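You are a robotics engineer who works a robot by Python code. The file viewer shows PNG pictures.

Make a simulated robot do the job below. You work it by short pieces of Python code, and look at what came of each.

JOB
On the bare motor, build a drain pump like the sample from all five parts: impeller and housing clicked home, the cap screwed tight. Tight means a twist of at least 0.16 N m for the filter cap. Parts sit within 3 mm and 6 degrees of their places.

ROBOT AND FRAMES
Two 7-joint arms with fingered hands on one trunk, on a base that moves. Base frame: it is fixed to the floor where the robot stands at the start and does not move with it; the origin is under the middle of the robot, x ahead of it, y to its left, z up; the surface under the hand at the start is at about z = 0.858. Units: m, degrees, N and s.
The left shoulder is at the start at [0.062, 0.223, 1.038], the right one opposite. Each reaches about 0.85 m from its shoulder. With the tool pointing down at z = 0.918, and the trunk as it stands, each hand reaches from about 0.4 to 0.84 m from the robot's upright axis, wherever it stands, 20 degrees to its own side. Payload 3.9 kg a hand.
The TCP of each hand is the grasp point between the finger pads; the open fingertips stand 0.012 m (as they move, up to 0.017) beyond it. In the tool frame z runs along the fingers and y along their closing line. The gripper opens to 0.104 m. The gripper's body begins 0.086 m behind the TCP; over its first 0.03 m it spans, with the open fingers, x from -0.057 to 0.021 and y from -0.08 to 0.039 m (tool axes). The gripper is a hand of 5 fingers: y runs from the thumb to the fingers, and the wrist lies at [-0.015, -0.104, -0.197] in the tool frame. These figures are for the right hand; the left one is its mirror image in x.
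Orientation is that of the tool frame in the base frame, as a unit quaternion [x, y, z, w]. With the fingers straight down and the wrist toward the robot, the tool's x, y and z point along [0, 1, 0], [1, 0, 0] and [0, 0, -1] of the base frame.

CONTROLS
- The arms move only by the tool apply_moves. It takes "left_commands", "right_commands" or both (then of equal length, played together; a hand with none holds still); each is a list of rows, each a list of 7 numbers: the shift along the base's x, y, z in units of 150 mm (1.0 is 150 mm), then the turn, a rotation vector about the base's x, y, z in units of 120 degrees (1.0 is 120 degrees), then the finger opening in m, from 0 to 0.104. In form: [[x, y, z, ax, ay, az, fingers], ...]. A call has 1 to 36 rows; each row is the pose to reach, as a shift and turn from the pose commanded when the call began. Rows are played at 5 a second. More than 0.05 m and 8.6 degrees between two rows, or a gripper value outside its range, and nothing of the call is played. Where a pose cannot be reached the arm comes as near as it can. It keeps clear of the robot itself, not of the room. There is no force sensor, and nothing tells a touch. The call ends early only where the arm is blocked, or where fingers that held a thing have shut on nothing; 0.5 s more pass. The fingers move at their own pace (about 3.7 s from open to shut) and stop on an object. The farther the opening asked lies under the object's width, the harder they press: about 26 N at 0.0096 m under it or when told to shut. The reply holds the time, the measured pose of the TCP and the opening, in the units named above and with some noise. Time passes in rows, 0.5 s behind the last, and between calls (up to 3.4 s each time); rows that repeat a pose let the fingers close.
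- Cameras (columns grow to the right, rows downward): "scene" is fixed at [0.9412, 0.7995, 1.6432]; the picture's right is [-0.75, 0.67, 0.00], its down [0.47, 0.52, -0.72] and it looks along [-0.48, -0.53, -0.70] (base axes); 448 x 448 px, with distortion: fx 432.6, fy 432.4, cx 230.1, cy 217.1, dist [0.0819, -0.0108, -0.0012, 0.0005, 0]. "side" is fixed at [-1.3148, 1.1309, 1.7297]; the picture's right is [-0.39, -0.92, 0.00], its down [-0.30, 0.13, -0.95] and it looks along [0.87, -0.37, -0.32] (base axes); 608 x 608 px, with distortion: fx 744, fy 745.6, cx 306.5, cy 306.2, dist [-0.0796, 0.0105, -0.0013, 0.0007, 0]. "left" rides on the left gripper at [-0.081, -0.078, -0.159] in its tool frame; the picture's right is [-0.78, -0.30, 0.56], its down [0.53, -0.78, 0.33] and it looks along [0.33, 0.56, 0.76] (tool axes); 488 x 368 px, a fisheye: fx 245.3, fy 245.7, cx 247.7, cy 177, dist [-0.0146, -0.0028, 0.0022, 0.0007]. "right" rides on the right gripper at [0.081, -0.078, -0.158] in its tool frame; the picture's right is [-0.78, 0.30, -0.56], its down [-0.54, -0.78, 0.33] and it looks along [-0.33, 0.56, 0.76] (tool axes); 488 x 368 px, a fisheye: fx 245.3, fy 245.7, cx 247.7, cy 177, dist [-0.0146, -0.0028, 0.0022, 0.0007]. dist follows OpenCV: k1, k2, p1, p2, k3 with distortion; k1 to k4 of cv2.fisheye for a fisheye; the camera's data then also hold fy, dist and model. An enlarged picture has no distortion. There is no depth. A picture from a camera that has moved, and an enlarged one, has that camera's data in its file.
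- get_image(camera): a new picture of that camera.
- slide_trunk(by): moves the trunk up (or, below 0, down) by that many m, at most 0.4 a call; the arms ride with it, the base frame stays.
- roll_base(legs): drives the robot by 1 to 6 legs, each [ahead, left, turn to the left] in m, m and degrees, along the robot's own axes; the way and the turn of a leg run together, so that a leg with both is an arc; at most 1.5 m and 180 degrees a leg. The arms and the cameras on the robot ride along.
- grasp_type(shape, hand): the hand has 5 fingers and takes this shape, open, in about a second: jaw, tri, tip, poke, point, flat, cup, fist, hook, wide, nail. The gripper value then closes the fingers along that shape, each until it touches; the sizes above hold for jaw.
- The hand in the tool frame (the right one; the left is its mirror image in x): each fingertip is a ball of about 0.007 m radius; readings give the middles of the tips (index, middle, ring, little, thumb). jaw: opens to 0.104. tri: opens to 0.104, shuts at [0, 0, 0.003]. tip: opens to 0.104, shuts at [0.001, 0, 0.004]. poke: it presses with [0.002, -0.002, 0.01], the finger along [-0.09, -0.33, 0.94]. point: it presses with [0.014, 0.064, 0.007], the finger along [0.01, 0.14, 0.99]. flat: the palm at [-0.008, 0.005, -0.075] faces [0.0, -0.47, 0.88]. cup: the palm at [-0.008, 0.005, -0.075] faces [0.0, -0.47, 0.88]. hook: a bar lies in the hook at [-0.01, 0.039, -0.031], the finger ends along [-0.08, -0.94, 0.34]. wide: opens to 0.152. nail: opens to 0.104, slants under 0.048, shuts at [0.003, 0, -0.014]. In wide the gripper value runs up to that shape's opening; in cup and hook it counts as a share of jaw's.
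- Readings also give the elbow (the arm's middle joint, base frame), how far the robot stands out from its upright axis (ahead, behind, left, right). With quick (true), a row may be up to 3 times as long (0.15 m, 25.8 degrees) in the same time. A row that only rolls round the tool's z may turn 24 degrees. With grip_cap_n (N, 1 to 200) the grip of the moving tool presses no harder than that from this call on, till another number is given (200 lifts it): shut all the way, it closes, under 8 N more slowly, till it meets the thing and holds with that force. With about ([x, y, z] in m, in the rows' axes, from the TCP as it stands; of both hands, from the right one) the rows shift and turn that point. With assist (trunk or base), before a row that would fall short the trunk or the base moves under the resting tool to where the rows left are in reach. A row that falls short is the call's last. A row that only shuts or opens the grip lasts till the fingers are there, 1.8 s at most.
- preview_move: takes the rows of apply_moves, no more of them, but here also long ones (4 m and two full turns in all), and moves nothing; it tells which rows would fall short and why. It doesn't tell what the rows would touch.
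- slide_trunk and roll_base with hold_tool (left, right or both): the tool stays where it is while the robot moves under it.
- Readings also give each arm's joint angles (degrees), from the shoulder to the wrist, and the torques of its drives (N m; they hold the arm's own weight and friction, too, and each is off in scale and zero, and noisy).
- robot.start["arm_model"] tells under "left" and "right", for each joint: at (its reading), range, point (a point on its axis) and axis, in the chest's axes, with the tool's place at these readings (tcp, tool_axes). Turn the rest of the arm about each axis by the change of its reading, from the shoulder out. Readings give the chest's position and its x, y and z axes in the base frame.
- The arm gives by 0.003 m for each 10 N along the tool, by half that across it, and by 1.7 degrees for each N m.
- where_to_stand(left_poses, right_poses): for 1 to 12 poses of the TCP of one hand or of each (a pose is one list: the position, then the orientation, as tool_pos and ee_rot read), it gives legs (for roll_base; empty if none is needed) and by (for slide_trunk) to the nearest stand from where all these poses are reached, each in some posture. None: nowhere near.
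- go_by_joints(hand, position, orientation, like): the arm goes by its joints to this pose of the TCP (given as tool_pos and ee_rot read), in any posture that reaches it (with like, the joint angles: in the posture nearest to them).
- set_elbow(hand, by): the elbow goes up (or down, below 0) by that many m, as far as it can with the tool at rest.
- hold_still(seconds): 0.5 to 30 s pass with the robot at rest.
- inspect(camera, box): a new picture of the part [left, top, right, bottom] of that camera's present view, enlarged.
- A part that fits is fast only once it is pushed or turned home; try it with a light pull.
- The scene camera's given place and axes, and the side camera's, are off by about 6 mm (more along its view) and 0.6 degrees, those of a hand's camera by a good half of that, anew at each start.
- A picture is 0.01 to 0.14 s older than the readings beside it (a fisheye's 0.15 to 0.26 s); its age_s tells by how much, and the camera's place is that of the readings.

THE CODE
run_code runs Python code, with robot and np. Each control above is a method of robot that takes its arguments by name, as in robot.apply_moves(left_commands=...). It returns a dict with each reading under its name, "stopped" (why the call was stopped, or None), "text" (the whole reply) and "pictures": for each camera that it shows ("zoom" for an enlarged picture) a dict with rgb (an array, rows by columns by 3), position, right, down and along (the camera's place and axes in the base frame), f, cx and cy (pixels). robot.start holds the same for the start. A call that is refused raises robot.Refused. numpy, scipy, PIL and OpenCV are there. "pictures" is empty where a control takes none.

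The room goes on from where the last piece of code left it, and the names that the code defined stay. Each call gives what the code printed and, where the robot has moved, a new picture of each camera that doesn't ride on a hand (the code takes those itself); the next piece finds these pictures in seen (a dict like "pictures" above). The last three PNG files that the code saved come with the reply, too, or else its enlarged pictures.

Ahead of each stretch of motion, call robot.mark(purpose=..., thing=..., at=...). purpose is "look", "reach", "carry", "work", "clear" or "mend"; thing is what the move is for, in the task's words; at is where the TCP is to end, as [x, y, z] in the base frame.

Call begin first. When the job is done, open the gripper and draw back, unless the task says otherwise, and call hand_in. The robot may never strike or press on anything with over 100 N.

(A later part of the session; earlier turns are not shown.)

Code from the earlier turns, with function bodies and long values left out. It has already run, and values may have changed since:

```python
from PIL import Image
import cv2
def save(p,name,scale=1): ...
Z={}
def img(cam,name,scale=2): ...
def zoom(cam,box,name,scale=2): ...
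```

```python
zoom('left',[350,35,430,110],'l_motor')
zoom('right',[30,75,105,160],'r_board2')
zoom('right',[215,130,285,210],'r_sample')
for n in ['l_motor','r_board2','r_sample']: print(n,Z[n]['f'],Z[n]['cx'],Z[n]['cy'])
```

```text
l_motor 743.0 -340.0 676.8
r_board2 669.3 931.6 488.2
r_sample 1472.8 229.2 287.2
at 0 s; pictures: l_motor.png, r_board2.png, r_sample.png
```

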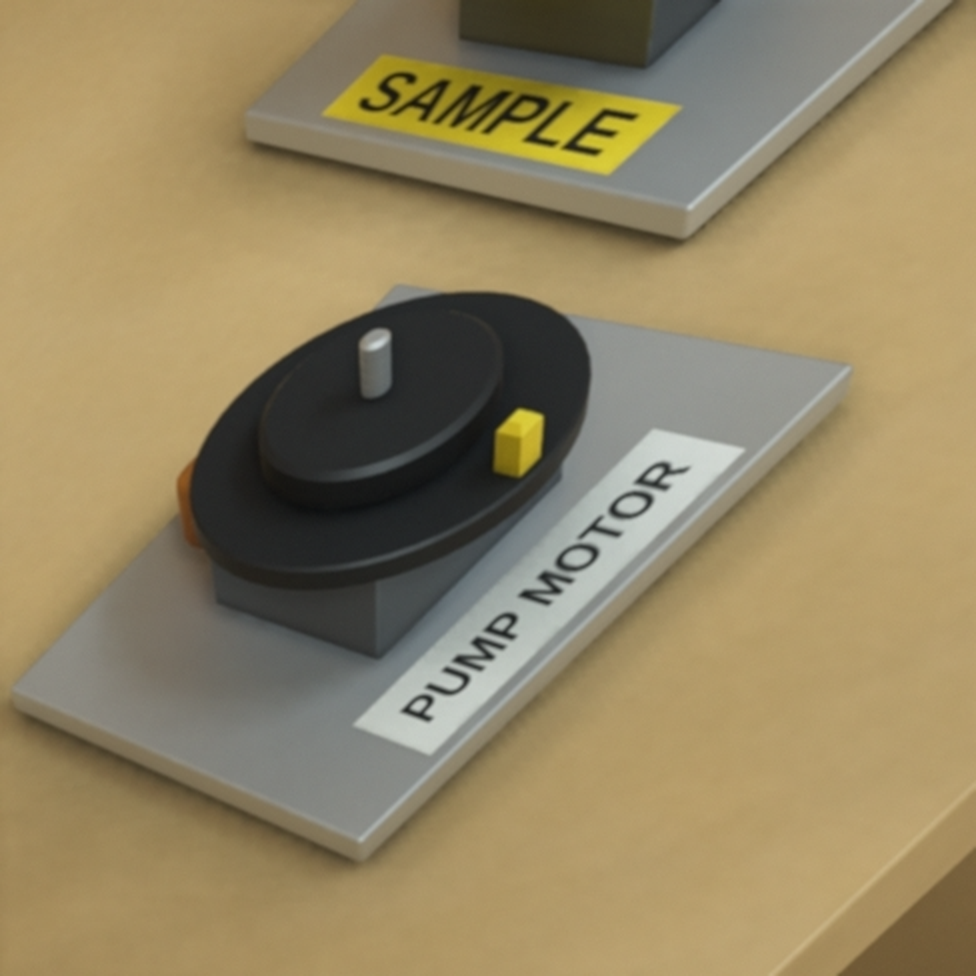

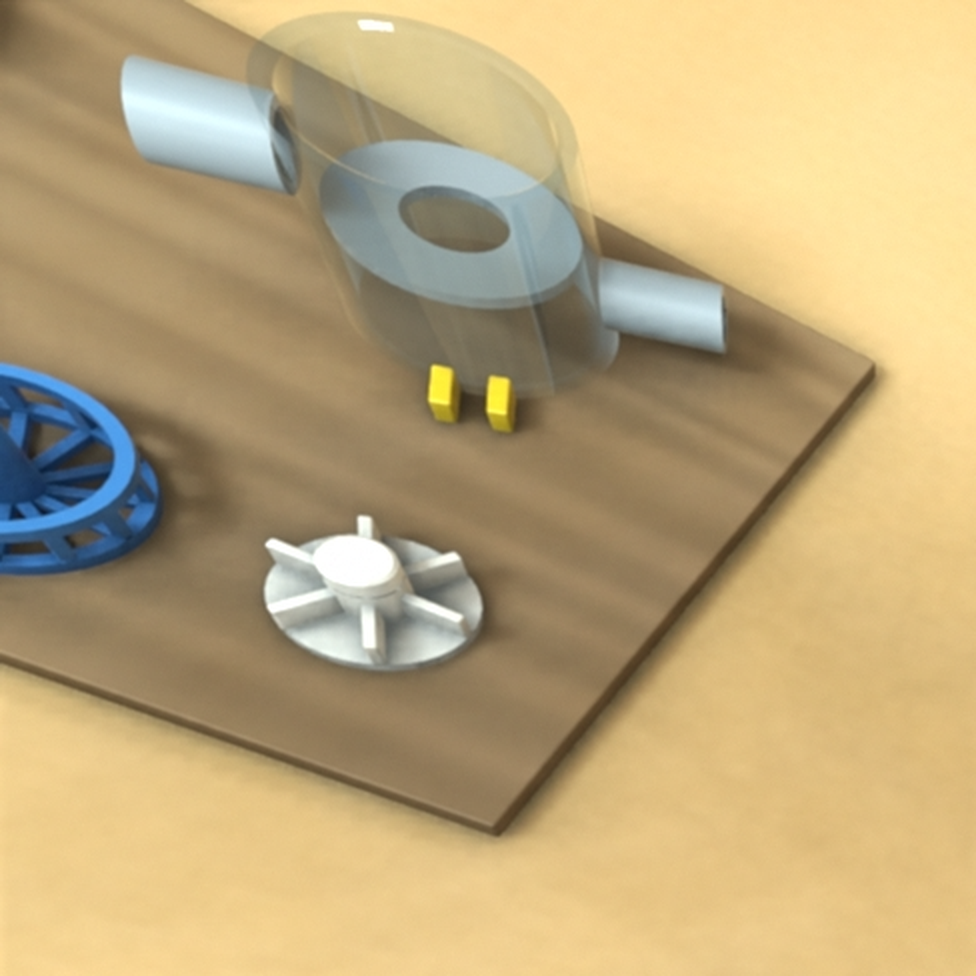

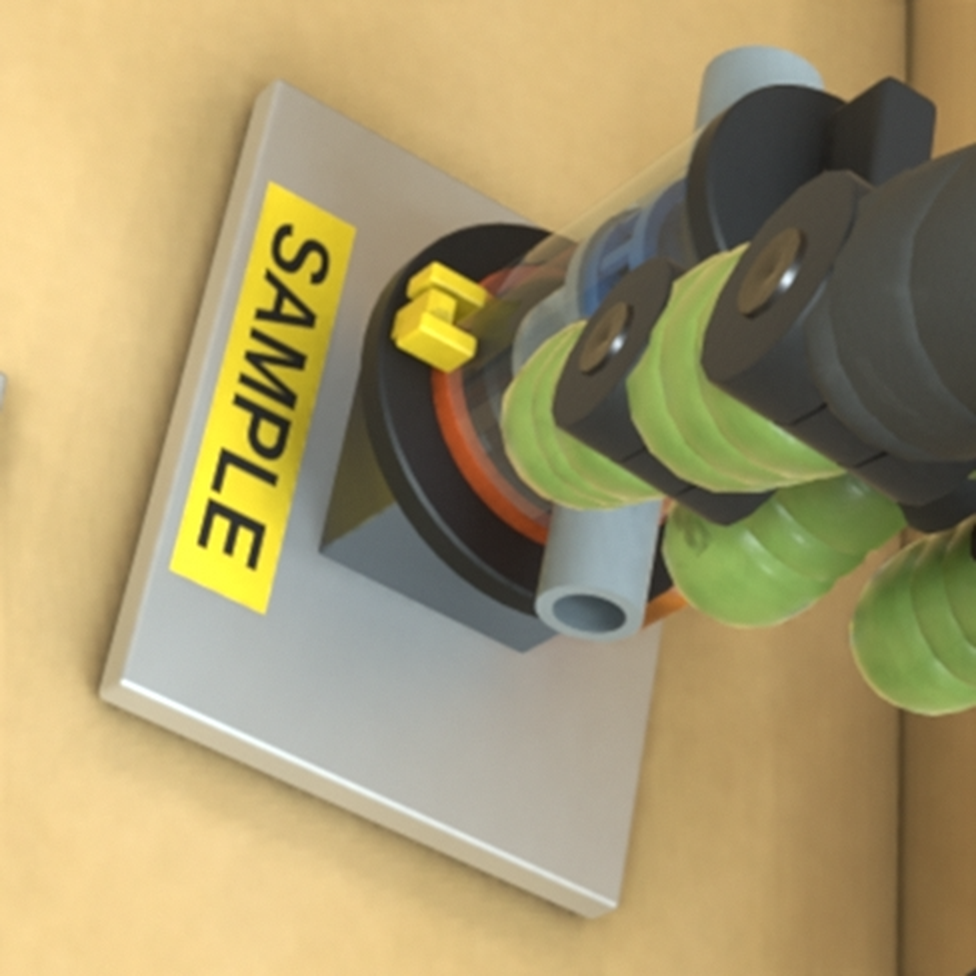

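```python
from scipy.spatial.transform import Rotation as Rot
from scipy.optimize import least_squares
np.set_printoptions(precision=4,suppress=True,linewidth=150)
SC={n:1 for n in ['s_sample','s_motor','s_board','d_sample','d_board','l_board','r_motor','r_board','d_sheet']}
for n in Z:
    if n not in SC: SC[n]=1.5 if n.startswith('d_') else 2
    Z[n]['cam']={'s':'scene','d':'side','l':'left','r':'right'}[n[0].lower()]
def zoom(cam,box,name,scale=2):
    r=robot.inspect(camera=cam,box=[int(round(v)) for v in box])
    p=r['pictures']['zoom']; Z[name]=p; p['cam']=cam; SC[name]=scale
    save(p,name+'.png',scale)
    return p
CAMS=['scene','side','left','right']
CORR={c:np.zeros(6) for c in CAMS}
def campose(p,corr=None):
    c=(corr or CORR)[p['cam']]
    R=np.array([p['right'],p['down'],p['along']]).T
    U,_,Vt=np.linalg.svd(R); R=U@Vt
    return np.array(p['position'])+R@c[:3], R@Rot.from_rotvec(c[3:]).as_matrix()
def proj(n,X,corr=None):
    p=Z[n]; t,R=campose(p,corr); s=SC[n]
    Y=(np.atleast_2d(X)-t)@R
    uv=np.c_[p['f']*Y[:,0]/Y[:,2]+p['cx'],p['f']*Y[:,1]/Y[:,2]+p['cy']]
    return (uv+0.5)*s-0.5
def ray(n,u,v,corr=None):
    p=Z[n]; t,R=campose(p,corr); s=SC[n]
    u=(u+0.5)/s-0.5; v=(v+0.5)/s-0.5
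    d=R@np.array([(u-p['cx'])/p['f'],(v-p['cy'])/p['f'],1]); return t,d/np.linalg.norm(d)
def onz(n,u,v,z):
    t,d=ray(n,u,v); return t+d*(z-t[2])/d[2]
def tri(obs):
    A=np.zeros((3,3));b=np.zeros(3)
    for n,u,v in obs:
        t,d=ray(n,u,v); M=np.eye(3)-np.outer(d,d); A+=M;b+=M@t
    return np.linalg.solve(A,b)
OBS={
'shaft':[('s_motor2',397,188),('d_sample2',96,699),('r_motor',320,197.5),('l_motor',376,337)],
'lug':[('s_motor2',540,134),('d_sample2',215,810),('r_motor',286,293),('l_motor',526,416)],
'Ptl':[('r_motor',128.5,292),('l_motor',354,724),('s_motor2',754,438)],
'Pbl':[('r_motor',112.5,341),('l_motor',430,754),('s_motor2',826,372)],
'Ptr':[('r_motor',352,361),('l_motor',654,429)],
'Pbr':[('r_motor',343,409),('l_motor',745,450)],
'Stl':[('r_sample',356,227),('l_motor',381,55),('s_sample',176,343),('d_sample2',190,695)],
'Sbl':[('r_sample',270,181),('l_motor',322,115),('s_sample',207,370),('d_sample2',115,711)],
'Str':[('r_sample',265,614),('l_motor',683,106),('s_sample2',824,648),('d_sample2',461,823)],
'Sbr':[('r_sample',170,570),('l_motor',610,174),('s_sample2',892,694),('d_sample2',384,842)],
'imp':[('s_imp',270,274),('l_imp',506,325),('r_board2',355,561)],
'bask':[('s_imp',618,420),('l_imp',208,624),('d_house',413,589)],
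'B1':[('s_imp',209,58),('r_board2',496,826),('d_board',601,336),('l_board',415,211)],
'B2':[('s_board',14,196),('r_board2',874,362),('l_board',243,33)],
'B3':[('s_board',429,210),('d_ringcap',402,741)],
'B4':[('s_board',298,399),('d_board',7,324),('r_board',114,286)],
}
def tips(r,h):
    R=Rot.from_quat(r[h+'_ee_rot']); return np.array(r[h+'_tool_pos'])+R.apply(np.array(r[h+'_fingertips']))
tr=tips(robot.start,'right'); tl=tips(robot.start,'left')
for n in ['s_rh','d_rh','r_sample']: print(n,proj(n,tr).round(0).tolist())
print(proj('s_lh',tl).round(0).tolist())
for k,o in OBS.items():
    X=tri(o); print(k,X,[ (n,(proj(n,X)[0]-[u,v]).round(0).tolist()) for n,u,v in o])
```

```text
s_rh [[340.0, 651.0], [287.0, 623.0], [238.0, 578.0], [189.0, 459.0], [799.0, 449.0]]
d_rh [[256.0, 531.0], [331.0, 525.0], [407.0, 501.0], [484.0, 401.0], [611.0, 676.0]]
r_sample [[579.0, 437.0], [744.0, 552.0], [923.0, 655.0], [1228.0, 700.0], [78.0, 2103.0]]
[[244.0, 522.0], [319.0, 580.0], [399.0, 618.0], [509.0, 559.0], [768.0, 231.0]]
shaft [0.6052 0.07   0.9317] [('s_motor2', [14.0, 22.0]), ('d_sample2', [5.0, -21.0]), ('r_motor', [6.0, -2.0]), ('l_motor', [8.0, 9.0])]
lug [0.569  0.0607 0.9179] [('s_motor2', [15.0, 19.0]), ('d_sample2', [9.0, -19.0]), ('r_motor', [7.0, -2.0]), ('l_motor', [2.0, 10.0])]
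Ptl [0.559  0.1087 0.8672] [('r_motor', [8.0, -5.0]), ('l_motor', [5.0, -0.0]), ('s_motor2', [16.0, 5.0])]
Pbl [0.5376 0.1033 0.8675] [('r_motor', [8.0, -5.0]), ('l_motor', [5.0, -1.0]), ('s_motor2', [16.0, 5.0])]
Ptr [0.5791 0.0185 0.8725] [('r_motor', [0.0, -3.0]), ('l_motor', [6.0, 1.0])]
Pbr [0.5586 0.0122 0.8712] [('r_motor', [0.0, -4.0]), ('l_motor', [8.0, 2.0])]
Stl [ 0.7657 -0.0414  0.8627] [('r_sample', [8.0, -4.0]), ('l_motor', [11.0, 7.0]), ('s_sample', [4.0, 7.0]), ('d_sample2', [1.0, -21.0])]
Sbl [ 0.7618 -0.019   0.8615] [('r_sample', [3.0, -3.0]), ('l_motor', [8.0, 12.0]), ('s_sample', [-1.0, 1.0]), ('d_sample2', [-5.0, -13.0])]
Str [ 0.6695 -0.057   0.863 ] [('r_sample', [10.0, -7.0]), ('l_motor', [7.0, 11.0]), ('s_sample2', [10.0, 19.0]), ('d_sample2', [7.0, -20.0])]
Sbr [ 0.6657 -0.0354  0.8629] [('r_sample', [11.0, -6.0]), ('l_motor', [7.0, 9.0]), ('s_sample2', [11.0, 20.0]), ('d_sample2', [5.0, -20.0])]
imp [0.5205 0.3633 0.8848] [('s_imp', [17.0, 2.0]), ('l_imp', [6.0, -8.0]), ('r_board2', [8.0, -1.0])]
bask [0.5009 0.4281 0.8872] [('s_imp', [15.0, 12.0]), ('l_imp', [13.0, -7.0]), ('d_house', [2.0, -10.0])]
B1 [0.4821 0.3059 0.8592] [('s_imp', [17.0, 15.0]), ('r_board2', [6.0, 3.0]), ('d_board', [2.0, -4.0]), ('l_board', [1.0, -2.0])]
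B2 [0.6817 0.3412 0.8595] [('s_board', [4.0, 1.0]), ('r_board2', [6.0, 0.0]), ('l_board', [0.0, -2.0])]
B3 [0.4327 0.5819 0.8593] [('s_board', [1.0, 1.0]), ('d_ringcap', [4.0, -2.0])]
B4 [0.6303 0.6172 0.8587] [('s_board', [2.0, -1.0]), ('d_board', [-2.0, -1.0]), ('r_board', [3.0, 1.0])]
at 0 s; pictures: none, as the robot has not moved
```

```python
zoom('right',[190,255,260,325],'r_thumb',1)
zoom('left',[235,255,305,325],'l_thumb',1)
zoom('left',[185,130,255,200],'l_index',1)
print(proj('r_thumb',tr[4]),proj('l_thumb',tl[4]),proj('l_index',tl[:3]))
for n,X in [('r_thumb',tr[4]),('l_thumb',tl[4]),('l_index',tl[0]),('r_sample',tr[0])]:
    t,R=campose(Z[n]); print(n,Z[n]['f']*SC[n]/((X-t)@R)[2]*0.007)
```

```text
[[218.345  243.2914]] [[262.6231 239.1433]] [[365.3773 244.9485]
 [276.0637 307.2231]
 [164.8604 355.7222]]
r_thumb 55.6938208603611
l_thumb 56.44393278947348
l_index 51.806879699213916
r_sample 91.57533493915206
at 0 s; pictures: r_thumb.png, l_thumb.png, l_index.png
```

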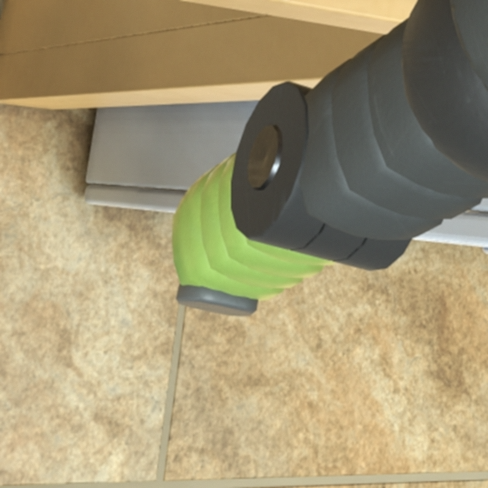

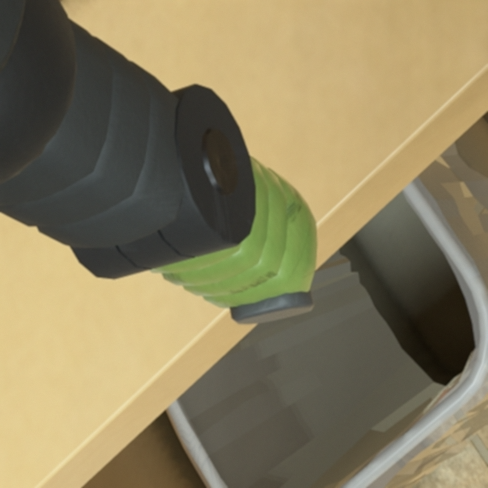

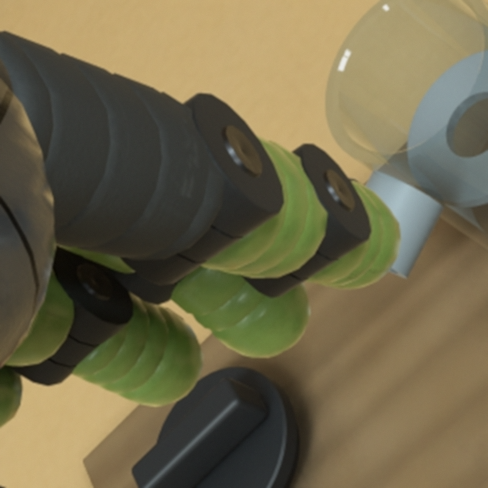

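```python
KNOWN=[ # picture,u,v,X,sigma(m)
('s_rh',297,648,tr[0],.001),('s_rh',761,436,tr[4],.001),
('d_rh',243,570,tr[0],.001),('d_rh',318,568,tr[1],.001),('d_rh',392,540,tr[2],.001),('d_rh',598,711,tr[4],.001),('d_rh',472,437,tr[3],.001),
('r_sample',590,420,tr[0],.0012),('r_sample',749,541,tr[1],.001),('r_sample',937,628,tr[2],.001),('r_thumb',234,232,tr[4],.0015),
('l_index',352,240,tl[0],.0012),('l_index',261,310,tl[1],.001),('l_index',152,357,tl[2],.001),('l_thumb',254,237,tl[4],.0015),
('s_lh',378,620,tl[2],.0012),('s_lh',488,558,tl[3],.0012),('s_lh',752,230,tl[4],.0012),('s_lh',214,524,tl[0],.0015),
]
LEVEL=[['Ptl','Pbl','Ptr','Pbr','Stl','Sbl','Str','Sbr'],['B1','B2','B3','B4']]
def BA():
    global CORR,PT
    keys=list(OBS)
    x0=np.r_[np.concatenate([CORR[c] for c in CAMS]),np.concatenate([tri(OBS[k]) for k in keys])]
    def un(x): return {c:x[6*i:6*i+6] for i,c in enumerate(CAMS)},{k:x[24+3*i:27+3*i] for i,k in enumerate(keys)}
    def f(x):
        corr,P=un(x); r=[]
        for c in CAMS:
            k=1 if c in('scene','side') else 0.55
            r+=list(corr[c][:3]/(k*np.array([.004,.004,.007])))+list(corr[c][3:]/(k*np.radians(0.4)))
        for k in keys:
            for n,u,v in OBS[k]:
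                r+=list((proj(n,P[k],corr)[0]-[u,v])/1.5)
        for n,u,v,X,s in KNOWN:
            t,R=campose(Z[n],corr); d=((X-t)@R)[2]
            r+=list((proj(n,X,corr)[0]-[u,v])*d/(Z[n]['f']*SC[n])/s)
        for g in LEVEL:
            z=np.array([P[k][2] for k in g]); r+=list((z-z.mean())/0.0003)
        return np.array(r)
    s=least_squares(f,x0,loss='soft_l1',x_scale=0.001)
    CORR,PT=un(s.x)
    cov=np.linalg.inv(s.jac.T@s.jac); sd=np.sqrt(np.diag(cov))
    for c in CAMS: print(c,CORR[c][:3]*1000,np.degrees(CORR[c][3:]))
    for i,k in enumerate(keys): print(k,PT[k],sd[24+3*i:27+3*i]*1000,[(proj(n,PT[k])[0]-[u,v]).round(0).tolist() for n,u,v in OBS[k]])
    for n,u,v,X,s_ in KNOWN:
        t,R=campose(Z[n]); d=((X-t)@R)[2]; print(n,((proj(n,X)[0]-[u,v])*d/(Z[n]['f']*SC[n])*1000).round(1),end='; ')
BA()
```

```text
scene [ 2.0779 -1.6808 13.2456] [0.0105 0.1975 0.2636]
side [ 6.3321 -0.7844 -4.0279] [ 0.1489 -0.1058 -0.1326]
left [1.42   1.1546 1.6407] [0.2961 0.0862 0.5166]
right [-0.5866  0.9766  0.042 ] [-0.0246 -0.0126  0.0692]
shaft [0.5981 0.0723 0.9377] [0.8904 0.6632 0.9029] [[0.0, 1.0], [0.0, -1.0], [0.0, -1.0], [1.0, 0.0]]
lug [0.5626 0.0632 0.924 ] [0.8549 0.703  0.9273] [[0.0, -1.0], [2.0, 1.0], [1.0, -1.0], [-3.0, 0.0]]
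Ptl [0.5537 0.1102 0.8704] [0.8789 0.6847 1.1181] [[1.0, -1.0], [0.0, 0.0], [0.0, 0.0]]
Pbl [0.5326 0.105  0.8704] [0.8547 0.6927 1.125 ] [[0.0, -1.0], [1.0, -0.0], [1.0, 1.0]]
Ptr [0.577  0.0174 0.8704] [1.013  0.8847 1.1434] [[0.0, 1.0], [-0.0, -0.0]]
Pbr [0.5558 0.0122 0.8703] [0.9905 0.9259 1.1478] [[-2.0, -1.0], [0.0, -1.0]]
Stl [ 0.7551 -0.0375  0.8703] [1.4242 1.0942 1.1467] [[-0.0, -0.0], [1.0, -0.0], [0.0, 0.0], [-1.0, -1.0]]
Sbl [ 0.7512 -0.0161  0.8704] [1.4656 1.0469 1.1532] [[-0.0, 1.0], [0.0, -0.0], [-6.0, -9.0], [-2.0, 1.0]]
Str [ 0.6603 -0.0527  0.8704] [1.1392 1.0139 1.1138] [[-0.0, -0.0], [-0.0, 1.0], [-1.0, -1.0], [1.0, -0.0]]
Sbr [ 0.6569 -0.0314  0.8703] [1.1164 0.9628 1.1094] [[1.0, 0.0], [-0.0, 0.0], [1.0, 0.0], [-0.0, -0.0]]
imp [0.5174 0.3623 0.8873] [0.8209 0.6263 1.0504] [[0.0, -0.0], [-0.0, 0.0], [0.0, -0.0]]
bask [0.4983 0.4266 0.8922] [0.8368 0.7176 1.046 ] [[0.0, 0.0], [0.0, -0.0], [0.0, -0.0]]
B1 [0.4791 0.305  0.8647] [0.8487 0.697  1.1738] [[-1.0, 1.0], [-2.0, 2.0], [1.0, -0.0], [-1.0, -2.0]]
B2 [0.6758 0.3396 0.8645] [1.3396 0.8766 1.2274] [[0.0, -1.0], [0.0, 0.0], [-3.0, -0.0]]
B3 [0.4318 0.5797 0.8646] [1.4042 1.1001 1.2098] [[-1.0, -1.0], [-0.0, 0.0]]
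B4 [0.628  0.6144 0.8646] [1.5588 1.2792 1.2396] [[0.0, -1.0], [-0.0, -0.0], [1.0, -1.0]]
s_rh [-0.7 -0.6]; s_rh [-0.4  0.5]; d_rh [-0.1 -0.1]; d_rh [-0.1 -1. ]; d_rh [ 0.4 -0.1]; d_rh [-0.4  0.7]; d_rh [-0.2  0.5]; r_sample [-0.2  0.2]; r_sample [ 0.2 -0.3]; r_sample [-0.5  1. ]; r_thumb [-1.2  0.4]; l_index [-0.1  0.7]; l_index [ 0.1 -0.2]; l_index [-0.2  0.3]; l_thumb [0.4 0.8]; s_lh [-0.3 -0.1]; s_lh [-0.2  0.1]; s_lh [-0.6 -0.8]; s_lh [ 0.6 -0.3];
at 0 s; pictures: none, as the robot has not moved
```

```python
OBS['Sbl']=[o for o in OBS['Sbl'] if o[0]!='s_sample']
def fitc(pts,z=None,xy=None,z0=0.9):
    # pts: dict name->list of (u,v)
    P=np.array([onz(n,u,v,z or z0) for n in pts for u,v in pts[n]])
    c=P.mean(0); x0=[c[0],c[1],z or z0,np.linalg.norm(P-c,axis=1).mean()]
    def f(x):
        r=[np.linalg.norm(onz(n,u,v,x[2])[:2]-x[:2])-x[3] for n in pts for u,v in pts[n]]
        if z: r.append((x[2]-z)*100)
        if xy is not None: r+=list((x[:2]-np.array(xy))*100)
        return np.array(r)*1000
    s=least_squares(f,x0); return s.x,np.abs(s.fun).max()
print('ring outer top',fitc({'s_ringcap':[(404,215),(553,90),(739,245),(590,377),(470,335),(690,150)],'d_ringcap':[(399,513),(727,505),(565,441),(560,576)]},z0=.878))
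print('ring inner',fitc({'s_ringcap':[(431,220),(711,250),(590,355),(560,108)],'d_ringcap':[(424,518),(704,510),(560,567)]},z0=.878))
print('housing top outer',fitc({'s_house':[(262,372),(652,372),(457,214),(460,535)],'d_house':[(135,143),(436,140),(285,87),(285,197)]},z0=.93))
print('housing top inner',fitc({'s_house':[(282,372),(632,372),(457,229),(460,518)],'d_house':[(152,143),(420,140)]},z0=.93))
print('shelf top outer',fitc({'s_house':[(297,512),(623,512),(460,375),(460,651)],'d_house':[(418,315),(290,268),(290,366)],'r_board2':[(322,190),(582,250),(500,299),(420,141)]},z0=.9))
print('shelf hole',fitc({'s_house':[(392,510),(529,510),(460,452),(460,569)],'d_house':[(343,316),(288,296),(288,337)],'r_board2':[(399,208),(510,232),(472,252),(440,186)]},z0=.9))
print('basket top outer',fitc({'s_imp':[(471,455),(759,460),(612,338),(615,573)],'d_house':[(285,635),(543,632),(412,685)],'l_imp':[(108,655),(250,495),(366,620),(222,781)]},z0=.885))
print('basket top inner',fitc({'s_imp':[(491,455),(739,460),(612,354),(615,556)],'l_imp':[(124,655),(250,516),(348,620),(222,762)]},z0=.885))
print('basket post',fitc({'s_imp':[(582,422),(655,424),(618,393),(618,453)],'l_imp':[(176,628),(212,587)],'d_house':[(382,592),(444,592),(413,576)]},z0=.89))
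print('imp disc top',fitc({'s_imp':[(152,342),(384,345),(270,436)],'l_imp':[(440,385),(575,249),(672,345),(545,481)],'d_house':[(586,615),(796,612),(692,655)]},z0=.868))
print('imp hub',fitc({'s_imp':[(226,278),(313,278),(270,241),(270,312)],'l_imp':[(464,330),(510,281),(553,322),(503,373)],'d_house':[(651,530),(690,545)]},z0=.887))
print('cap disc top',fitc({'s_ringcap':[(103,605),(451,625),(265,456),(290,772)],'d_ringcap':[(163,330),(472,322),(318,385)]},z0=.88))
print('flange top',fitc({'s_motor2':[(197,320),(645,280),(445,151),(390,454)],'r_motor':[(189,212),(392,240),(280,130),(300,320)],'l_motor':[(190,490),(590,370),(485,292),(300,571)]},z0=.91))
print('boss top (below chamfer)',fitc({'s_motor2':[(276,275),(548,245),(395,349)],'r_motor':[(243,205),(310,273)],'l_motor':[(259,440),(502,360),(330,481)],'d_sample2':[(215,778),(100,821)]},z0=.92))
print('boss top',fitc({'s_motor2':[(283,270),(538,240),(395,336)],'l_motor':[(262,435),(330,468),(445,309)],'d_sample2':[(100,728),(100,808),(206,770)]},z0=.92))
```

```text
ring outer top (array([0.4888, 0.5297, 0.8777, 0.03  ]), np.float64(0.507251807978535))
ring inner (array([0.4884, 0.5296, 0.8776, 0.0256]), np.float64(0.5172880576077357))
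housing top outer (array([0.6108, 0.409 , 0.9394, 0.0296]), np.float64(0.3187024706036191))
housing top inner (array([0.6108, 0.409 , 0.9395, 0.0265]), np.float64(0.3644430016116057))
shelf top outer (array([0.6111, 0.4089, 0.9025, 0.0256]), np.float64(0.5027010250553826))
shelf hole (array([0.611 , 0.409 , 0.9026, 0.0108]), np.float64(0.31235645218853464))
basket top outer (array([0.4986, 0.4266, 0.8833, 0.0242]), np.float64(0.4112232561447951))
basket top inner (array([0.4986, 0.4268, 0.8835, 0.0208]), np.float64(0.12221323189664027))
basket post (array([0.4986, 0.4267, 0.8921, 0.0061]), np.float64(0.3089251481322858))
imp disc top (array([0.5176, 0.3622, 0.8688, 0.0202]), np.float64(0.18900048610989012))
imp hub (array([0.5174, 0.3622, 0.8863, 0.0077]), np.float64(0.2858762188321564))
cap disc top (array([0.5839, 0.5464, 0.8796, 0.0293]), np.float64(0.16690958099057837))
flange top (array([0.5981, 0.0726, 0.9098, 0.0417]), np.float64(0.46518388872421323))
boss top (below chamfer) (array([0.5982, 0.0723, 0.9202, 0.025 ]), np.float64(0.49032934692611746))
boss top (array([0.5983, 0.0727, 0.9226, 0.0236]), np.float64(0.7562167771299998))
at 0 s; pictures: none, as the robot has not moved
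```

```python
M=np.array([0.5982,0.0724]); H=np.array([0.6109,0.409]); I=np.array([0.5175,0.3622]); B=np.array([0.4986,0.4267]); RG=np.array([0.4887,0.5297]); C=np.array([0.5839,0.5464])
def pol(X,c): d=X[:2]-c; return round(np.degrees(np.arctan2(d[1],d[0]))%360,1),round(np.linalg.norm(d),4),round(X[2],4)
print('lug',pol(PT['lug'],M)); d=PT['Ptl']-PT['Ptr']; print('plate yaw',np.degrees(np.arctan2(d[1],d[0]))-90)
# vane tips
for o in [[('s_imp',282,222),('l_imp',638,375),('r_board2',374,647)],[('s_imp',372,275),('l_imp',543,457),('r_board2',272,607)],[('s_imp',360,367),('l_imp',440,426),('r_board2',270,542)],[('s_imp',254,401),('l_imp',430,318),('r_board2',364,517)],[('s_imp',162,345),('l_imp',519,237),('r_board2',455,555)],[('s_imp',178,254),('l_imp',622,263),('r_board2',464,620)]]:
    print('vane',pol(tri(o),I))
f1=tri([('l_imp',277,190),('r_board2',441,399),('d_house',447,502)]); f2=tri([('l_imp',305,133),('r_board2',499,409),('d_house',478,481)])
print('fork',pol(f1,H),pol(f2,H),np.linalg.norm(f1-f2))
print('big spout end',pol(tri([('d_house',134,339),('s_house',787,525)]),H))
b1=tri([('s_ringcap',170,485),('d_ringcap',420,213)]);b2=tri([('s_ringcap',400,635),('d_ringcap',207,262)])
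print('bar',pol(b1,C),pol(b2,C))
print('bar corners',[pol(onz('s_ringcap',u,v,0.8955),C) for u,v in [(149,508),(189,463),(420,612),(380,660)]])
print('rails',tri([('s_ringcap',690,408),('d_ringcap',360,542)]),tri([('s_ringcap',778,285),('d_ringcap',443,602)]),tri([('s_ringcap',452,90),('d_ringcap',768,523)]))
# sample
print('sample flange',fitc({'s_sample2':[(233,590),(693,525),(420,703)],'d_sample2':[(260,565),(643,572),(450,633)]},z0=.91))
print('sample cap top',fitc({'s_sample2':[(163,225),(507,180),(310,308)],'d_sample2':[(332,185),(605,190),(468,231)]},z0=.99))
print('sample basket top',fitc({'s_sample2':[(370,400),(513,300)],'d_sample2':[(350,305),(573,312),(460,340)]},z0=.97))
# cabinet
print('cab foot',onz('s_sample',326,14,0.858),onz('s_sample',0,231,0.858),onz('r_sample',900,900,0.858),onz('r_sample',908,30,0.858))
zoom('scene',[0,10,130,180],'s_cab',1); zoom('side',[250,150,608,400],'d_cab',1)
```

```text
lug (np.float64(194.5), np.float64(0.0368), np.float64(0.924))
plate yaw 14.137262980232151
vane (np.float64(220.7), np.float64(0.0195), np.float64(0.8773))
vane (np.float64(159.6), np.float64(0.0195), np.float64(0.8779))
vane (np.float64(99.4), np.float64(0.0197), np.float64(0.8774))
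vane (np.float64(40.1), np.float64(0.0198), np.float64(0.8775))
vane (np.float64(340.5), np.float64(0.0197), np.float64(0.8775))
vane (np.float64(280.3), np.float64(0.0198), np.float64(0.8775))
fork (np.float64(207.8), np.float64(0.0407), np.float64(0.8743)) (np.float64(224.1), np.float64(0.0407), np.float64(0.8744)) 0.011519363397611384
big spout end (np.float64(124.8), np.float64(0.0519), np.float64(0.9156))
bar (np.float64(281.4), np.float64(0.0228), np.float64(0.897)) (np.float64(98.9), np.float64(0.0228), np.float64(0.8974))
bar corners [(np.float64(293.2), np.float64(0.0242), np.float64(0.8955)), (np.float64(266.2), np.float64(0.0237), np.float64(0.8955)), (np.float64(115.2), np.float64(0.0235), np.float64(0.8955)), (np.float64(86.7), np.float64(0.0227), np.float64(0.8955))]
rails [0.4983 0.5661 0.8731] [0.4671 0.5605 0.8732] [0.4789 0.4932 0.8724]
sample flange (array([ 0.7123, -0.0791,  0.9084,  0.0421]), np.float64(1.8894518938318352))
sample cap top (array([ 0.7125, -0.0787,  0.9958,  0.0298]), np.float64(0.4765307192169145))
sample basket top (array([ 0.7123, -0.078 ,  0.9693,  0.024 ]), np.float64(0.5311921365664419))
cab foot [ 0.5398 -0.2672  0.858 ] [ 0.787  -0.2055  0.858 ] [ 0.6991 -0.2252  0.858 ] [ 0.9331 -0.1591  0.858 ]
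at 0 s; pictures: s_cab.png, d_cab.png
```

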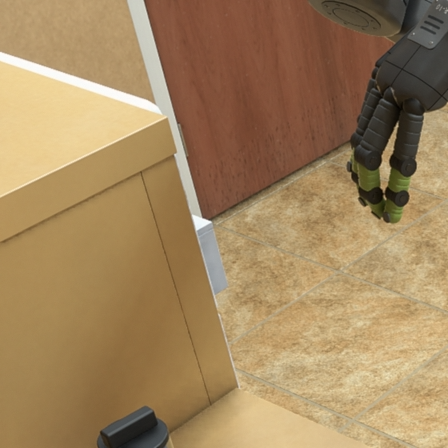

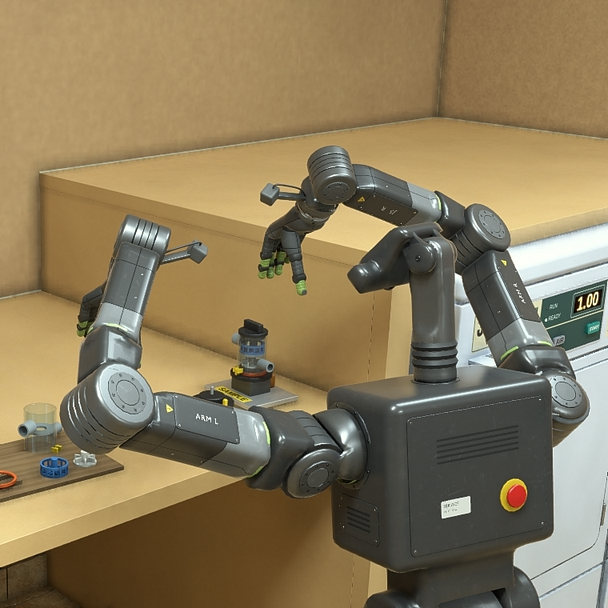

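```python
print('cab top',tri([('s_cab',168,118),('d_cab',392,268)]))
zoom('side',[60,280,260,480],'d_left',1)
R0=Rot.from_matrix(np.array([[0,1,0],[1,0,0],[0,0,-1.]]).T)
def ori(yaw,tx=0,ty=0): return Rot.from_euler('z',yaw,degrees=True)*R0*Rot.from_rotvec(np.radians([tx,ty,0]))
AM=robot.start['arm_model']
last=robot.start
def fk(h,q,st=None):
    st=st or last; m=AM[h]; R=np.eye(3); t=np.zeros(3); pts=[]; axs=[]
    for i in range(7):
        p=np.array(m['point'][i]); a=np.array(m['axis'][i]); a/=np.linalg.norm(a)
        pts.append(R@p+t); axs.append(R@a)
        Ri=Rot.from_rotvec(a*np.radians(q[i]-m['at'][i])).as_matrix()
        t=t+R@(p-Ri@p); R=R@Ri
    Cx=np.array(st['chest axes']).T; cp=np.array(st['chest position'])
    return cp+Cx@(R@np.array(m['tcp'])+t), Rot.from_matrix(Cx@R@np.array(m['tool_axes']).T), cp+np.array(pts)@Cx.T, np.array(axs)@Cx.T
def ik(h,P,R,q0):
    lo,hi=np.array(AM[h]['range']).T; mid=(lo+hi)/2
    def f(q):
        p,r,_,_=fk(h,q); return np.r_[(p-P)*1000,np.degrees((r*R.inv()).as_rotvec())*3,(q-q0)*0.01,((q-mid)/(hi-lo)*2)**5*1.0]
    s=least_squares(f,np.clip(q0,lo+1,hi-1),bounds=(lo,hi)); return s.x,np.linalg.norm(s.fun[:6])
CMD={h:[np.array(robot.start[h+'_tool_pos']),Rot.from_quat(robot.start[h+'_ee_rot']),0.104] for h in('left','right')}
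def rows(h,poses):
    p0,r0,_=CMD[h]
    return [[float(v) for v in np.r_[(np.array(p)-p0)/0.15,np.degrees((r*r0.inv()).as_rotvec())/120,g]] for p,r,g in poses]
q=np.array(last['left_joint angles'])
for nm,P,yaw in [('ring',[*RG,0.88],10),('motor',[*M,0.92],-30),('imp',[*I,.88],10),('motor',[*M,.94],-20),('house',[*H,.92],15),('motor',[*M,.97],-6),('cap',[*C,.89],10)]+[('scr',[*M,1.01],y) for y in (0,30,60,90,60,0,-30,-60,-90,-120,-150,-180)]:
    q,e=ik('left',np.array(P),ori(yaw),q); pts=fk('left',q)[2]; print(nm,yaw,q.round(0),round(e,1),'elbow',pts[3],'wrist',pts[5])
print(robot.preview_move(left_commands=rows('left',[([*RG,.93],ori(10),.08),([*RG,.88],ori(10),.08),([*M,1.0],ori(-30),.08),([*M,.92],ori(-30),.08)]))['text'])
```

```text
cab top [ 0.534  -0.2679  1.1546]
ring 10 [ 23.  85.  -2.  98.  75. -67.  19.] 0.0 elbow [0.0872 0.5488 1.0164] wrist [0.3833 0.5264 1.0772]
motor -30 [ 83.  24. -49.  92.  56. -89.  22.] 0.0 elbow [0.3569 0.3417 0.9587] wrist [0.5153 0.1376 1.1172]
imp 10 [ 70.  70. -47. 114.  59. -82.  47.] 0.0 elbow [0.1755 0.526  0.988 ] wrist [0.4121 0.3588 1.0772]
motor -20 [ 95.  28. -64.  92.  61. -85.  38.] 0.0 elbow [0.3593 0.3593 1.0174] wrist [0.5052 0.1222 1.1372]
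house 15 [ 92.  61. -64.  87.  62. -80.  38.] 0.0 elbow [0.2375 0.499  1.0215] wrist [0.5062 0.3965 1.1172]
motor -6 [107.  27. -76.  91.  65. -87.  56.] 0.0 elbow [0.3599 0.3538 1.0774] wrist [0.4959 0.0982 1.1672]
cap 10 [ 96.  72. -74.  74.  78. -64.  12.] 0.0 elbow [0.1805 0.5283 1.034 ] wrist [0.4785 0.543  1.0873]
scr 0 [118.  25. -85.  88.  73. -86.  62.] 0.0 elbow [0.3511 0.3445 1.1334] wrist [0.4938 0.0874 1.2072]
scr 30 [ 129.   16. -101.   81.   80.  -93.   91.] 0.0 elbow [0.3458 0.2932 1.1867] wrist [0.5003 0.0332 1.2072]
scr 60 [ 134.    3. -115.   65.   96. -101.  111.] 0.0 elbow [0.3392 0.2225 1.2138] wrist [ 0.533  -0.0105  1.2072]
scr 90 [ 131.   -9. -126.   41.  110. -113.  124.] 0.0 elbow [0.3438 0.1534 1.1914] wrist [ 0.5831 -0.032   1.2072]
scr 60 [ 136.    2. -119.   65.   99.  -98.  111.] 0.0 elbow [0.3331 0.2169 1.2229] wrist [ 0.533  -0.0105  1.2072]
scr 0 [ 131.   24. -104.   88.   85.  -74.   64.] 0.0 elbow [0.3273 0.3402 1.191 ] wrist [0.4938 0.0874 1.2072]
scr -30 [123.  31. -93.  85.  92. -67.  28.] 0.0 elbow [0.3325 0.372  1.148 ] wrist [0.5153 0.1376 1.2072]
scr -60 [114.  29. -81.  74. 106. -72. -13.] 0.0 elbow [0.3482 0.3654 1.1104] wrist [0.559  0.1703 1.2073]
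scr -90 [111.  21. -75.  55. 117. -88. -50.] 0.0 elbow [0.3687 0.3205 1.1004] wrist [0.6133 0.1767 1.2073]
scr -120 [ 115.    3.  -82.   18.  125. -111.  -91.] 0.1 elbow [0.3788 0.2174 1.123 ] wrist [0.6633 0.1553 1.2073]
scr -150 [ 123.   -2. -129.   19.  164. -115. -123.] 26.3 elbow [0.3695 0.1957 1.1493] wrist [0.6574 0.1227 1.2102]
scr -180 [ 129.   -6. -143.   29.  164. -115. -154.] 44.8 elbow [0.3556 0.1786 1.1779] wrist [0.6384 0.0758 1.2147]
left hand would fall short: row 3, 4 (row 3: joint 2 at its end (1 is at the shoulder); short by 0.022 m and 2.0 degrees; another posture of the arm reaches the last pose; with assist the robot looks for a place from which the rows are in reach)
left fingertips at the last pose, as now bent (base frame): [[0.645, 0.037, 0.918], [0.654, 0.051, 0.917], [0.663, 0.065, 0.922], [0.668, 0.079, 0.941], [0.546, 0.1, 0.92]]
at 0 s; pictures: scene, side, d_left.png
```

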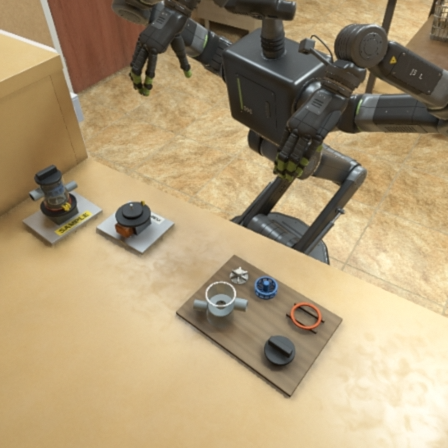

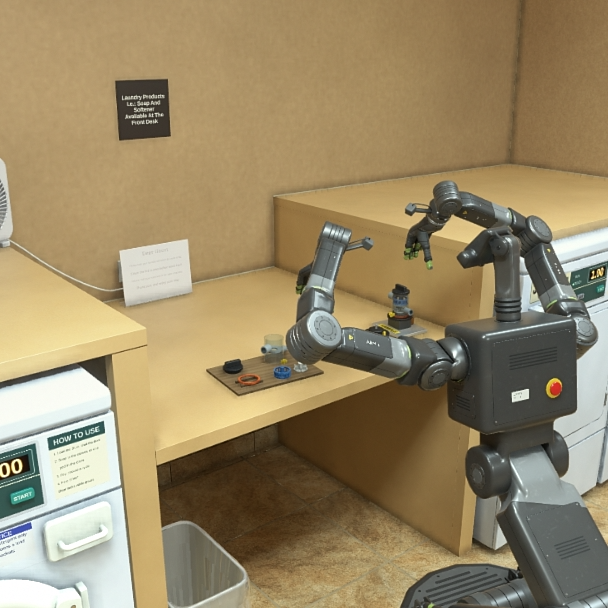

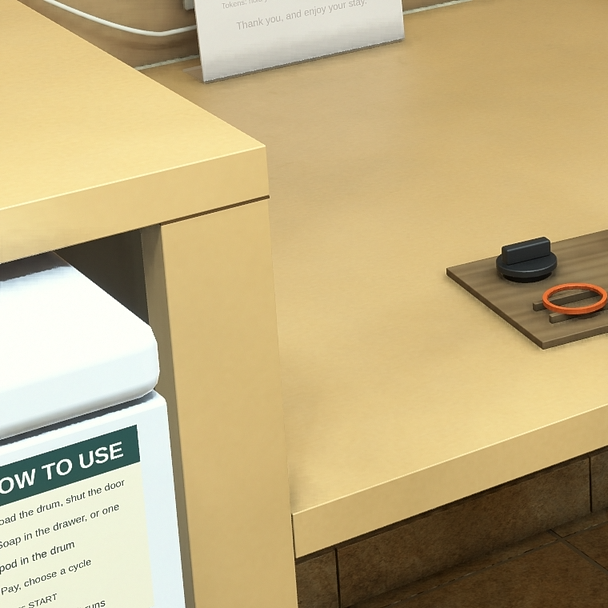

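```python
print('left counter foot',onz('d_left',292,515,.858))
from scipy.spatial.transform import Slerp
def opitch(yaw,pitch): return Rot.from_euler('z',yaw,degrees=True)*Rot.from_euler('y',-pitch,degrees=True)*R0
RP=([0.44,-0.12,0.97],opitch(40,15),0.104)
r=RP[1]; cam=np.array(RP[0])+r.apply([0.081,-0.078,-0.158]); print('cam',cam)
d=r.inv().apply(np.r_[M,.94]-cam); v=np.array([[-0.78,0.30,-0.56],[-0.54,-0.78,0.33],[-0.33,0.56,0.76]])@d; print(v,np.degrees(np.arctan2(v[:2],v[2])))
print(ik('right',np.array(RP[0]),RP[1],np.array(last['right_joint angles'])))
L=[([*RG,.93],ori(10),.08),([*RG,.88],ori(10),.08),([*RG,1.0],ori(10),.08),([.55,.3,1.0],ori(-10),.08),([*M,1.0],ori(-30),.08),([*M,.92],ori(-30),.08)]
r=robot.preview_move(left_commands=rows('left',L),right_commands=rows('right',[RP]*6)); print(r['text']); print(r.keys())
for z in (0.93,0.95,.98):
  for q1 in (40,60,80,100):
    q,e=ik('left',np.r_[RG,z],ori(10),np.array([q1,80,25-q1,98,75,-67,19.])); print(z,q.round(0),round(e,1),fk('left',q)[2][3])
```

```text
left counter foot [0.2239 0.8524 0.858 ]
cam [ 0.2989 -0.1327  1.1024]
[-0.0206 -0.1376  0.3737] [ -3.1607 -20.2126]
(array([ 112.2636,   62.8012,  -81.411 ,  133.2049, -103.1378,   56.6864, -140.9346]), np.float64(0.008811076432539422))
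left hand would fall short: row 5, 6 (row 5: joint 2 at its end (1 is at the shoulder); short by 0.018 m and 2.0 degrees; another posture of the arm reaches the last pose; with assist the robot looks for a place from which the rows are in reach)
left fingertips at the last pose, as now bent (base frame): [[0.645, 0.037, 0.918], [0.654, 0.051, 0.917], [0.663, 0.065, 0.922], [0.668, 0.079, 0.941], [0.546, 0.1, 0.92]]
right fingertips at the last pose, as now bent (base frame): [[0.479, -0.08, 0.983], [0.491, -0.093, 0.982], [0.501, -0.106, 0.986], [0.505, -0.122, 1.004], [0.396, -0.158, 0.954]]
dict_keys(['stopped', 'text', 'left hand would fall short', 'left fingertips at the last pose, as now bent (base frame)', 'right fingertips at the last pose, as now bent (base frame)', 'pictures'])
0.93 [ 47.  84. -15.  96.  76. -76.  17.] 0.0 [0.102  0.5473 1.0162]
0.93 [ 62.  87. -34.  96.  78. -73.  18.] 0.0 [0.0963 0.5486 1.0322]
0.93 [ 81.  88. -54.  96.  79. -72.  19.] 0.0 [0.094  0.5489 1.0395]
0.93 [100.  88. -74.  96.  80. -71.  19.] 0.0 [0.0928 0.549  1.0438]
0.95 [ 54.  82. -17.  95.  75. -81.  16.] 0.0 [0.1126 0.5455 1.0122]
0.95 [ 66.  85. -33.  95.  78. -78.  17.] 0.0 [0.105  0.5475 1.0289]
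0.95 [ 84.  86. -52.  95.  79. -76.  18.] 0.0 [0.1009 0.5482 1.0392]
0.95 [103.  87. -72.  95.  80. -74.  18.] 0.0 [0.0986 0.5484 1.0456]
0.98 [ 65.  79. -21.  93.  73. -88.  15.] 0.0 [0.1295 0.5424 1.0123]
0.98 [ 74.  82. -33.  93.  76. -84.  16.] 0.0 [0.1207 0.545  1.027 ]
0.98 [ 89.  84. -51.  93.  79. -82.  17.] 0.0 [0.1137 0.5464 1.0401]
0.98 [106.  85. -71.  93.  81. -79.  17.] 0.0 [0.1091 0.5469 1.0496]
at 0 s; pictures: scene, side
```

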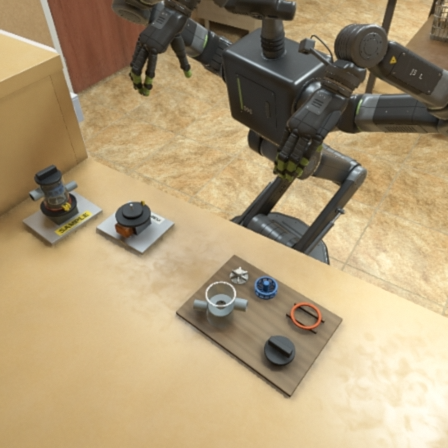

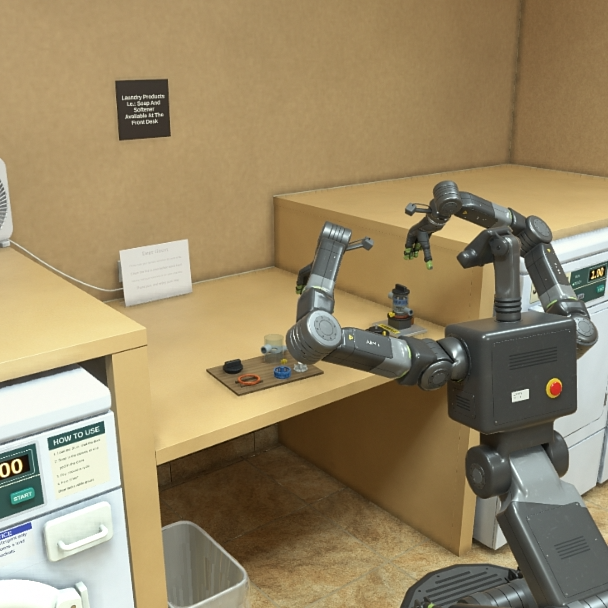

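```python
P1=np.r_[RG+[0.0004,-0.0025],0.96]
q0=np.array(last['left_joint angles']); q1,e=ik('left',P1,ori(10),np.array([87,85,-52,94,79,-79,17.]))
path=np.array([fk('left',q0+(q1-q0)*s)[0] for s in np.linspace(0,1,9)]); print(q1,path)
def upd(r,show=True):
    global last
    if 'left_tool_pos' in r: last=r
    if r.get('stopped'): print('STOPPED',r['stopped'])
    if show: print(r['text'])
    return r
assert path[:,2].min()>0.95 and path[:,0].max()<0.53 and path[:,1].max()<0.62
robot.mark(purpose='reach',thing='seal ring',at=[float(RG[0]),float(RG[1]),0.882])
upd(robot.grasp_type(shape='tri',hand='left'),False)
r=upd(robot.go_by_joints(hand='left',position=P1.tolist(),orientation=ori(10).as_quat().tolist(),like=q1.tolist()))
CMD['left']=[P1.copy(),ori(10),0.104]
img('left','L1')
```

```text
[ 86.5885  85.4694 -53.3012  94.6372  79.2102 -77.5693  17.8703] [[0.3617 0.3642 1.1185]
 [0.3743 0.4004 1.1088]
 [0.3869 0.4331 1.0935]
 [0.4004 0.4612 1.0737]
 [0.4154 0.4838 1.0507]
 [0.4321 0.5009 1.0262]
 [0.4503 0.513  1.0019]
 [0.4695 0.5213 0.9794]
 [0.4891 0.5272 0.96  ]]
clock: 4.3
left_tool_pos: [0.4876, 0.528, 0.9597]
left_ee_rot: [0.644, 0.765, -0.001, 0.0]
left_grip_width: 0.102
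left_shape: tri
left_fingertips: [[-0.0092, 0.0587, 0.002], [0.0094, 0.0588, 0.0037], [0.0254, -0.0073, -0.0551], [0.0368, -0.0094, -0.0617], [0.0002, -0.0597, 0.002]]
left_joint angles: [79.7, 85.2, -45.4, 95.5, 78.6, -78.8, 18.1]
left_joint torques: [8.03, 5.42, 7.33, -0.05, -0.2, 0.81, 0.14]
left_elbow: [0.1053, 0.5489, 1.0381]
right_tool_pos: [0.4353, 0.0336, 1.1768]
right_ee_rot: [0.707, 0.707, -0.002, 0.0]
right_grip_width: 0.1037
right_shape: jaw
right_fingertips: [[0.0058, 0.058, 0.0025], [-0.0114, 0.0589, 0.0032], [-0.0282, 0.0586, 0.0002], [-0.0433, 0.0569, -0.0186], [0.0, -0.0596, 0.0019]]
right_joint angles: [139.6, 9.7, -73.1, 85.0, -89.3, 107.3, -104.3]
right_joint torques: [12.82, 4.11, 5.34, -5.35, -0.6, -0.24, -0.05]
right_elbow: [0.313, -0.2593, 1.2508]
trunk travel left (down, up): [-0.164, 0.227]
robot x, y, heading: [0.0038, 0.0015, -0.1]
stands out: [0.563, 0.427, 0.608, 0.325]
chest position: [0.0237, 0.0016, 1.0452]
chest axes: [[0.9829, -0.0004, -0.184], [0.0, 1.0, -0.0023], [0.184, 0.0023, 0.9829]]
at 4 s; pictures: scene, side, L1.png
```

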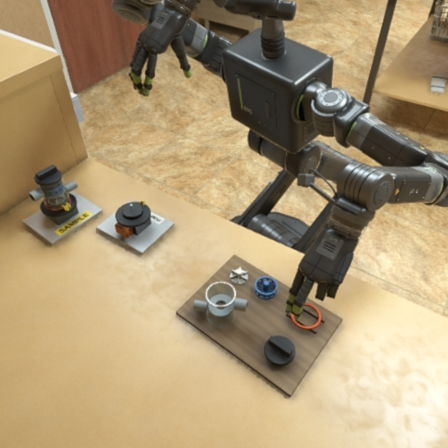

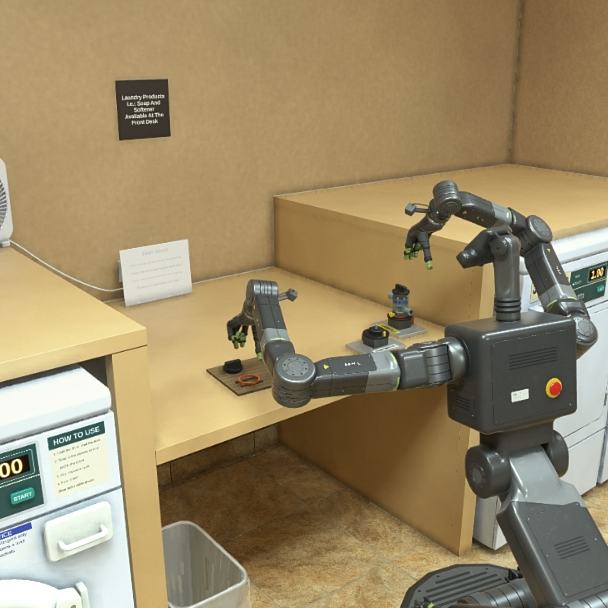

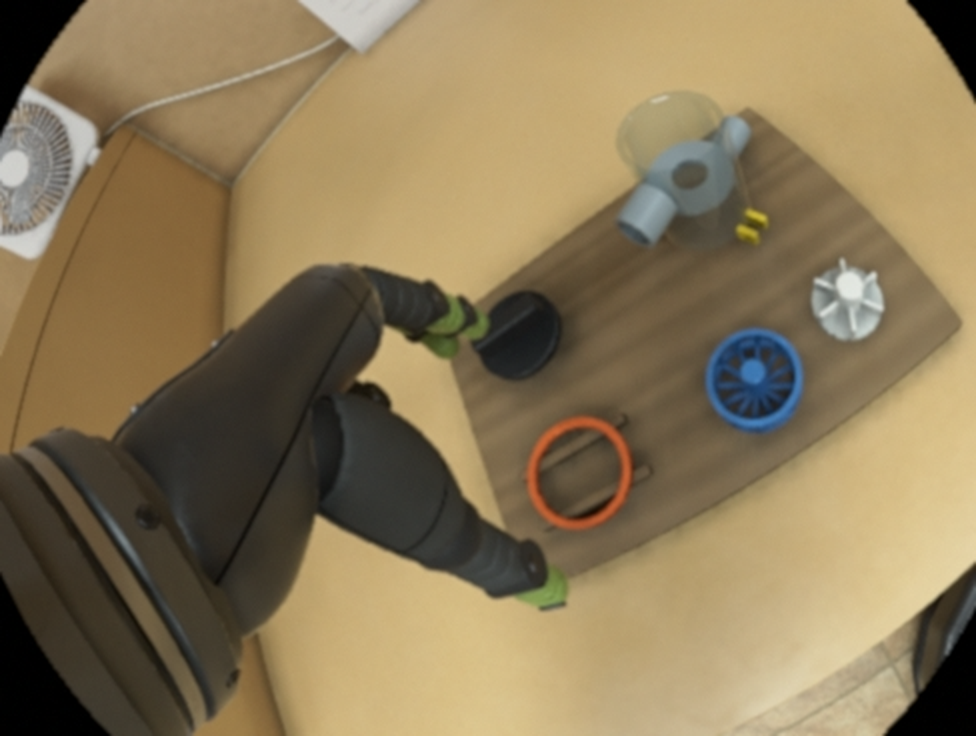

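```python
FIX={'scene':dict(K=(432.6,432.4,230.1,217.1),d=[0.0819,-0.0108,-0.0012,0.0005,0],n=(448,448)),'side':dict(K=(744,745.6,306.5,306.2),d=[-0.0796,0.0105,-0.0013,0.0007,0],n=(608,608))}
def rawproj(cam,X):
    if cam in FIX: p=dict(robot.start['pictures'][cam])
    else: p=dict(robot.get_image(camera=cam)['pictures'][cam])
    p['cam']=cam; t,R=campose(p); Y=((np.atleast_2d(X)-t)@R).astype(float)
    if cam in FIX:
        fx,fy,cx,cy=FIX[cam]['K']; uv=cv2.projectPoints(Y,np.zeros(3),np.zeros(3),np.array([[fx,0,cx],[0,fy,cy],[0,0,1.]]),np.array(FIX[cam]['d'],float))[0].reshape(-1,2); n=FIX[cam]['n']
    else:
        fx=245.3; uv=cv2.fisheye.projectPoints(Y[None],np.zeros(3),np.zeros(3),np.array([[245.3,0,247.7],[0,245.7,177],[0,0,1.]]),np.array([-0.0146,-0.0028,0.0022,0.0007]))[0].reshape(-1,2); n=(488,368)
    return uv,fx/np.linalg.norm(Y[0]),n
def look(cam,X,size,name,scale=None):
    uv,k,n=rawproj(cam,X); h=max(size*k/2,20); u,v=uv[0]
    u=np.clip(u,h,n[0]-h); v=np.clip(v,h,n[1]-h)
    return zoom(cam,[u-h,v-h,u+h,v+h],name,scale or (1.5 if cam=='side' else 2))
from PIL import ImageDraw
def circ(c,z,r,n=72,R=None):
    a=np.linspace(0,2*np.pi,n,endpoint=False); P=np.c_[r*np.cos(a),r*np.sin(a),0*a]
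    if R is not None: P=R.apply(P)
    return P+[c[0],c[1],z]
def overlay(name,sets,out=None):
    p=Z[name]; s=SC[name]; im=Image.fromarray(np.asarray(p['rgb']).astype(np.uint8)); im=im.resize((int(im.width*s),int(im.height*s)),Image.LANCZOS); d=ImageDraw.Draw(im)
    cols=['cyan','magenta','lime','red','white','yellow']
    for i,S in enumerate(sets):
        for u,v in proj(name,S): d.ellipse([u-1,v-1,u+1,v+1],fill=cols[i%6])
    im.save((out or name)+'.png')
look('left',np.r_[(RG+B)/2,.88],0.19,'l_a'); overlay('l_a',[circ(RG,.8777,.030),circ(RG,.8777,.0257),circ(B,.8834,.0242),circ(B,.8921,.006,24)])
look('left',np.r_[(I+H)/2,.89],0.2,'l_b'); overlay('l_b',[circ(H,.9394,.0296),circ(H,.9025,.0108,36),circ(I,.8688,.0202),circ(I,.8865,.0075,24)])
look('side',np.r_[M,.90],0.18,'d_motor'); overlay('d_motor',[circ(M,.9098,.0418),circ(M,.9202,.025),circ(M,.9377,.003,8)])
```

```text
at 4 s; pictures: l_a.png, l_b.png, d_motor.png
```

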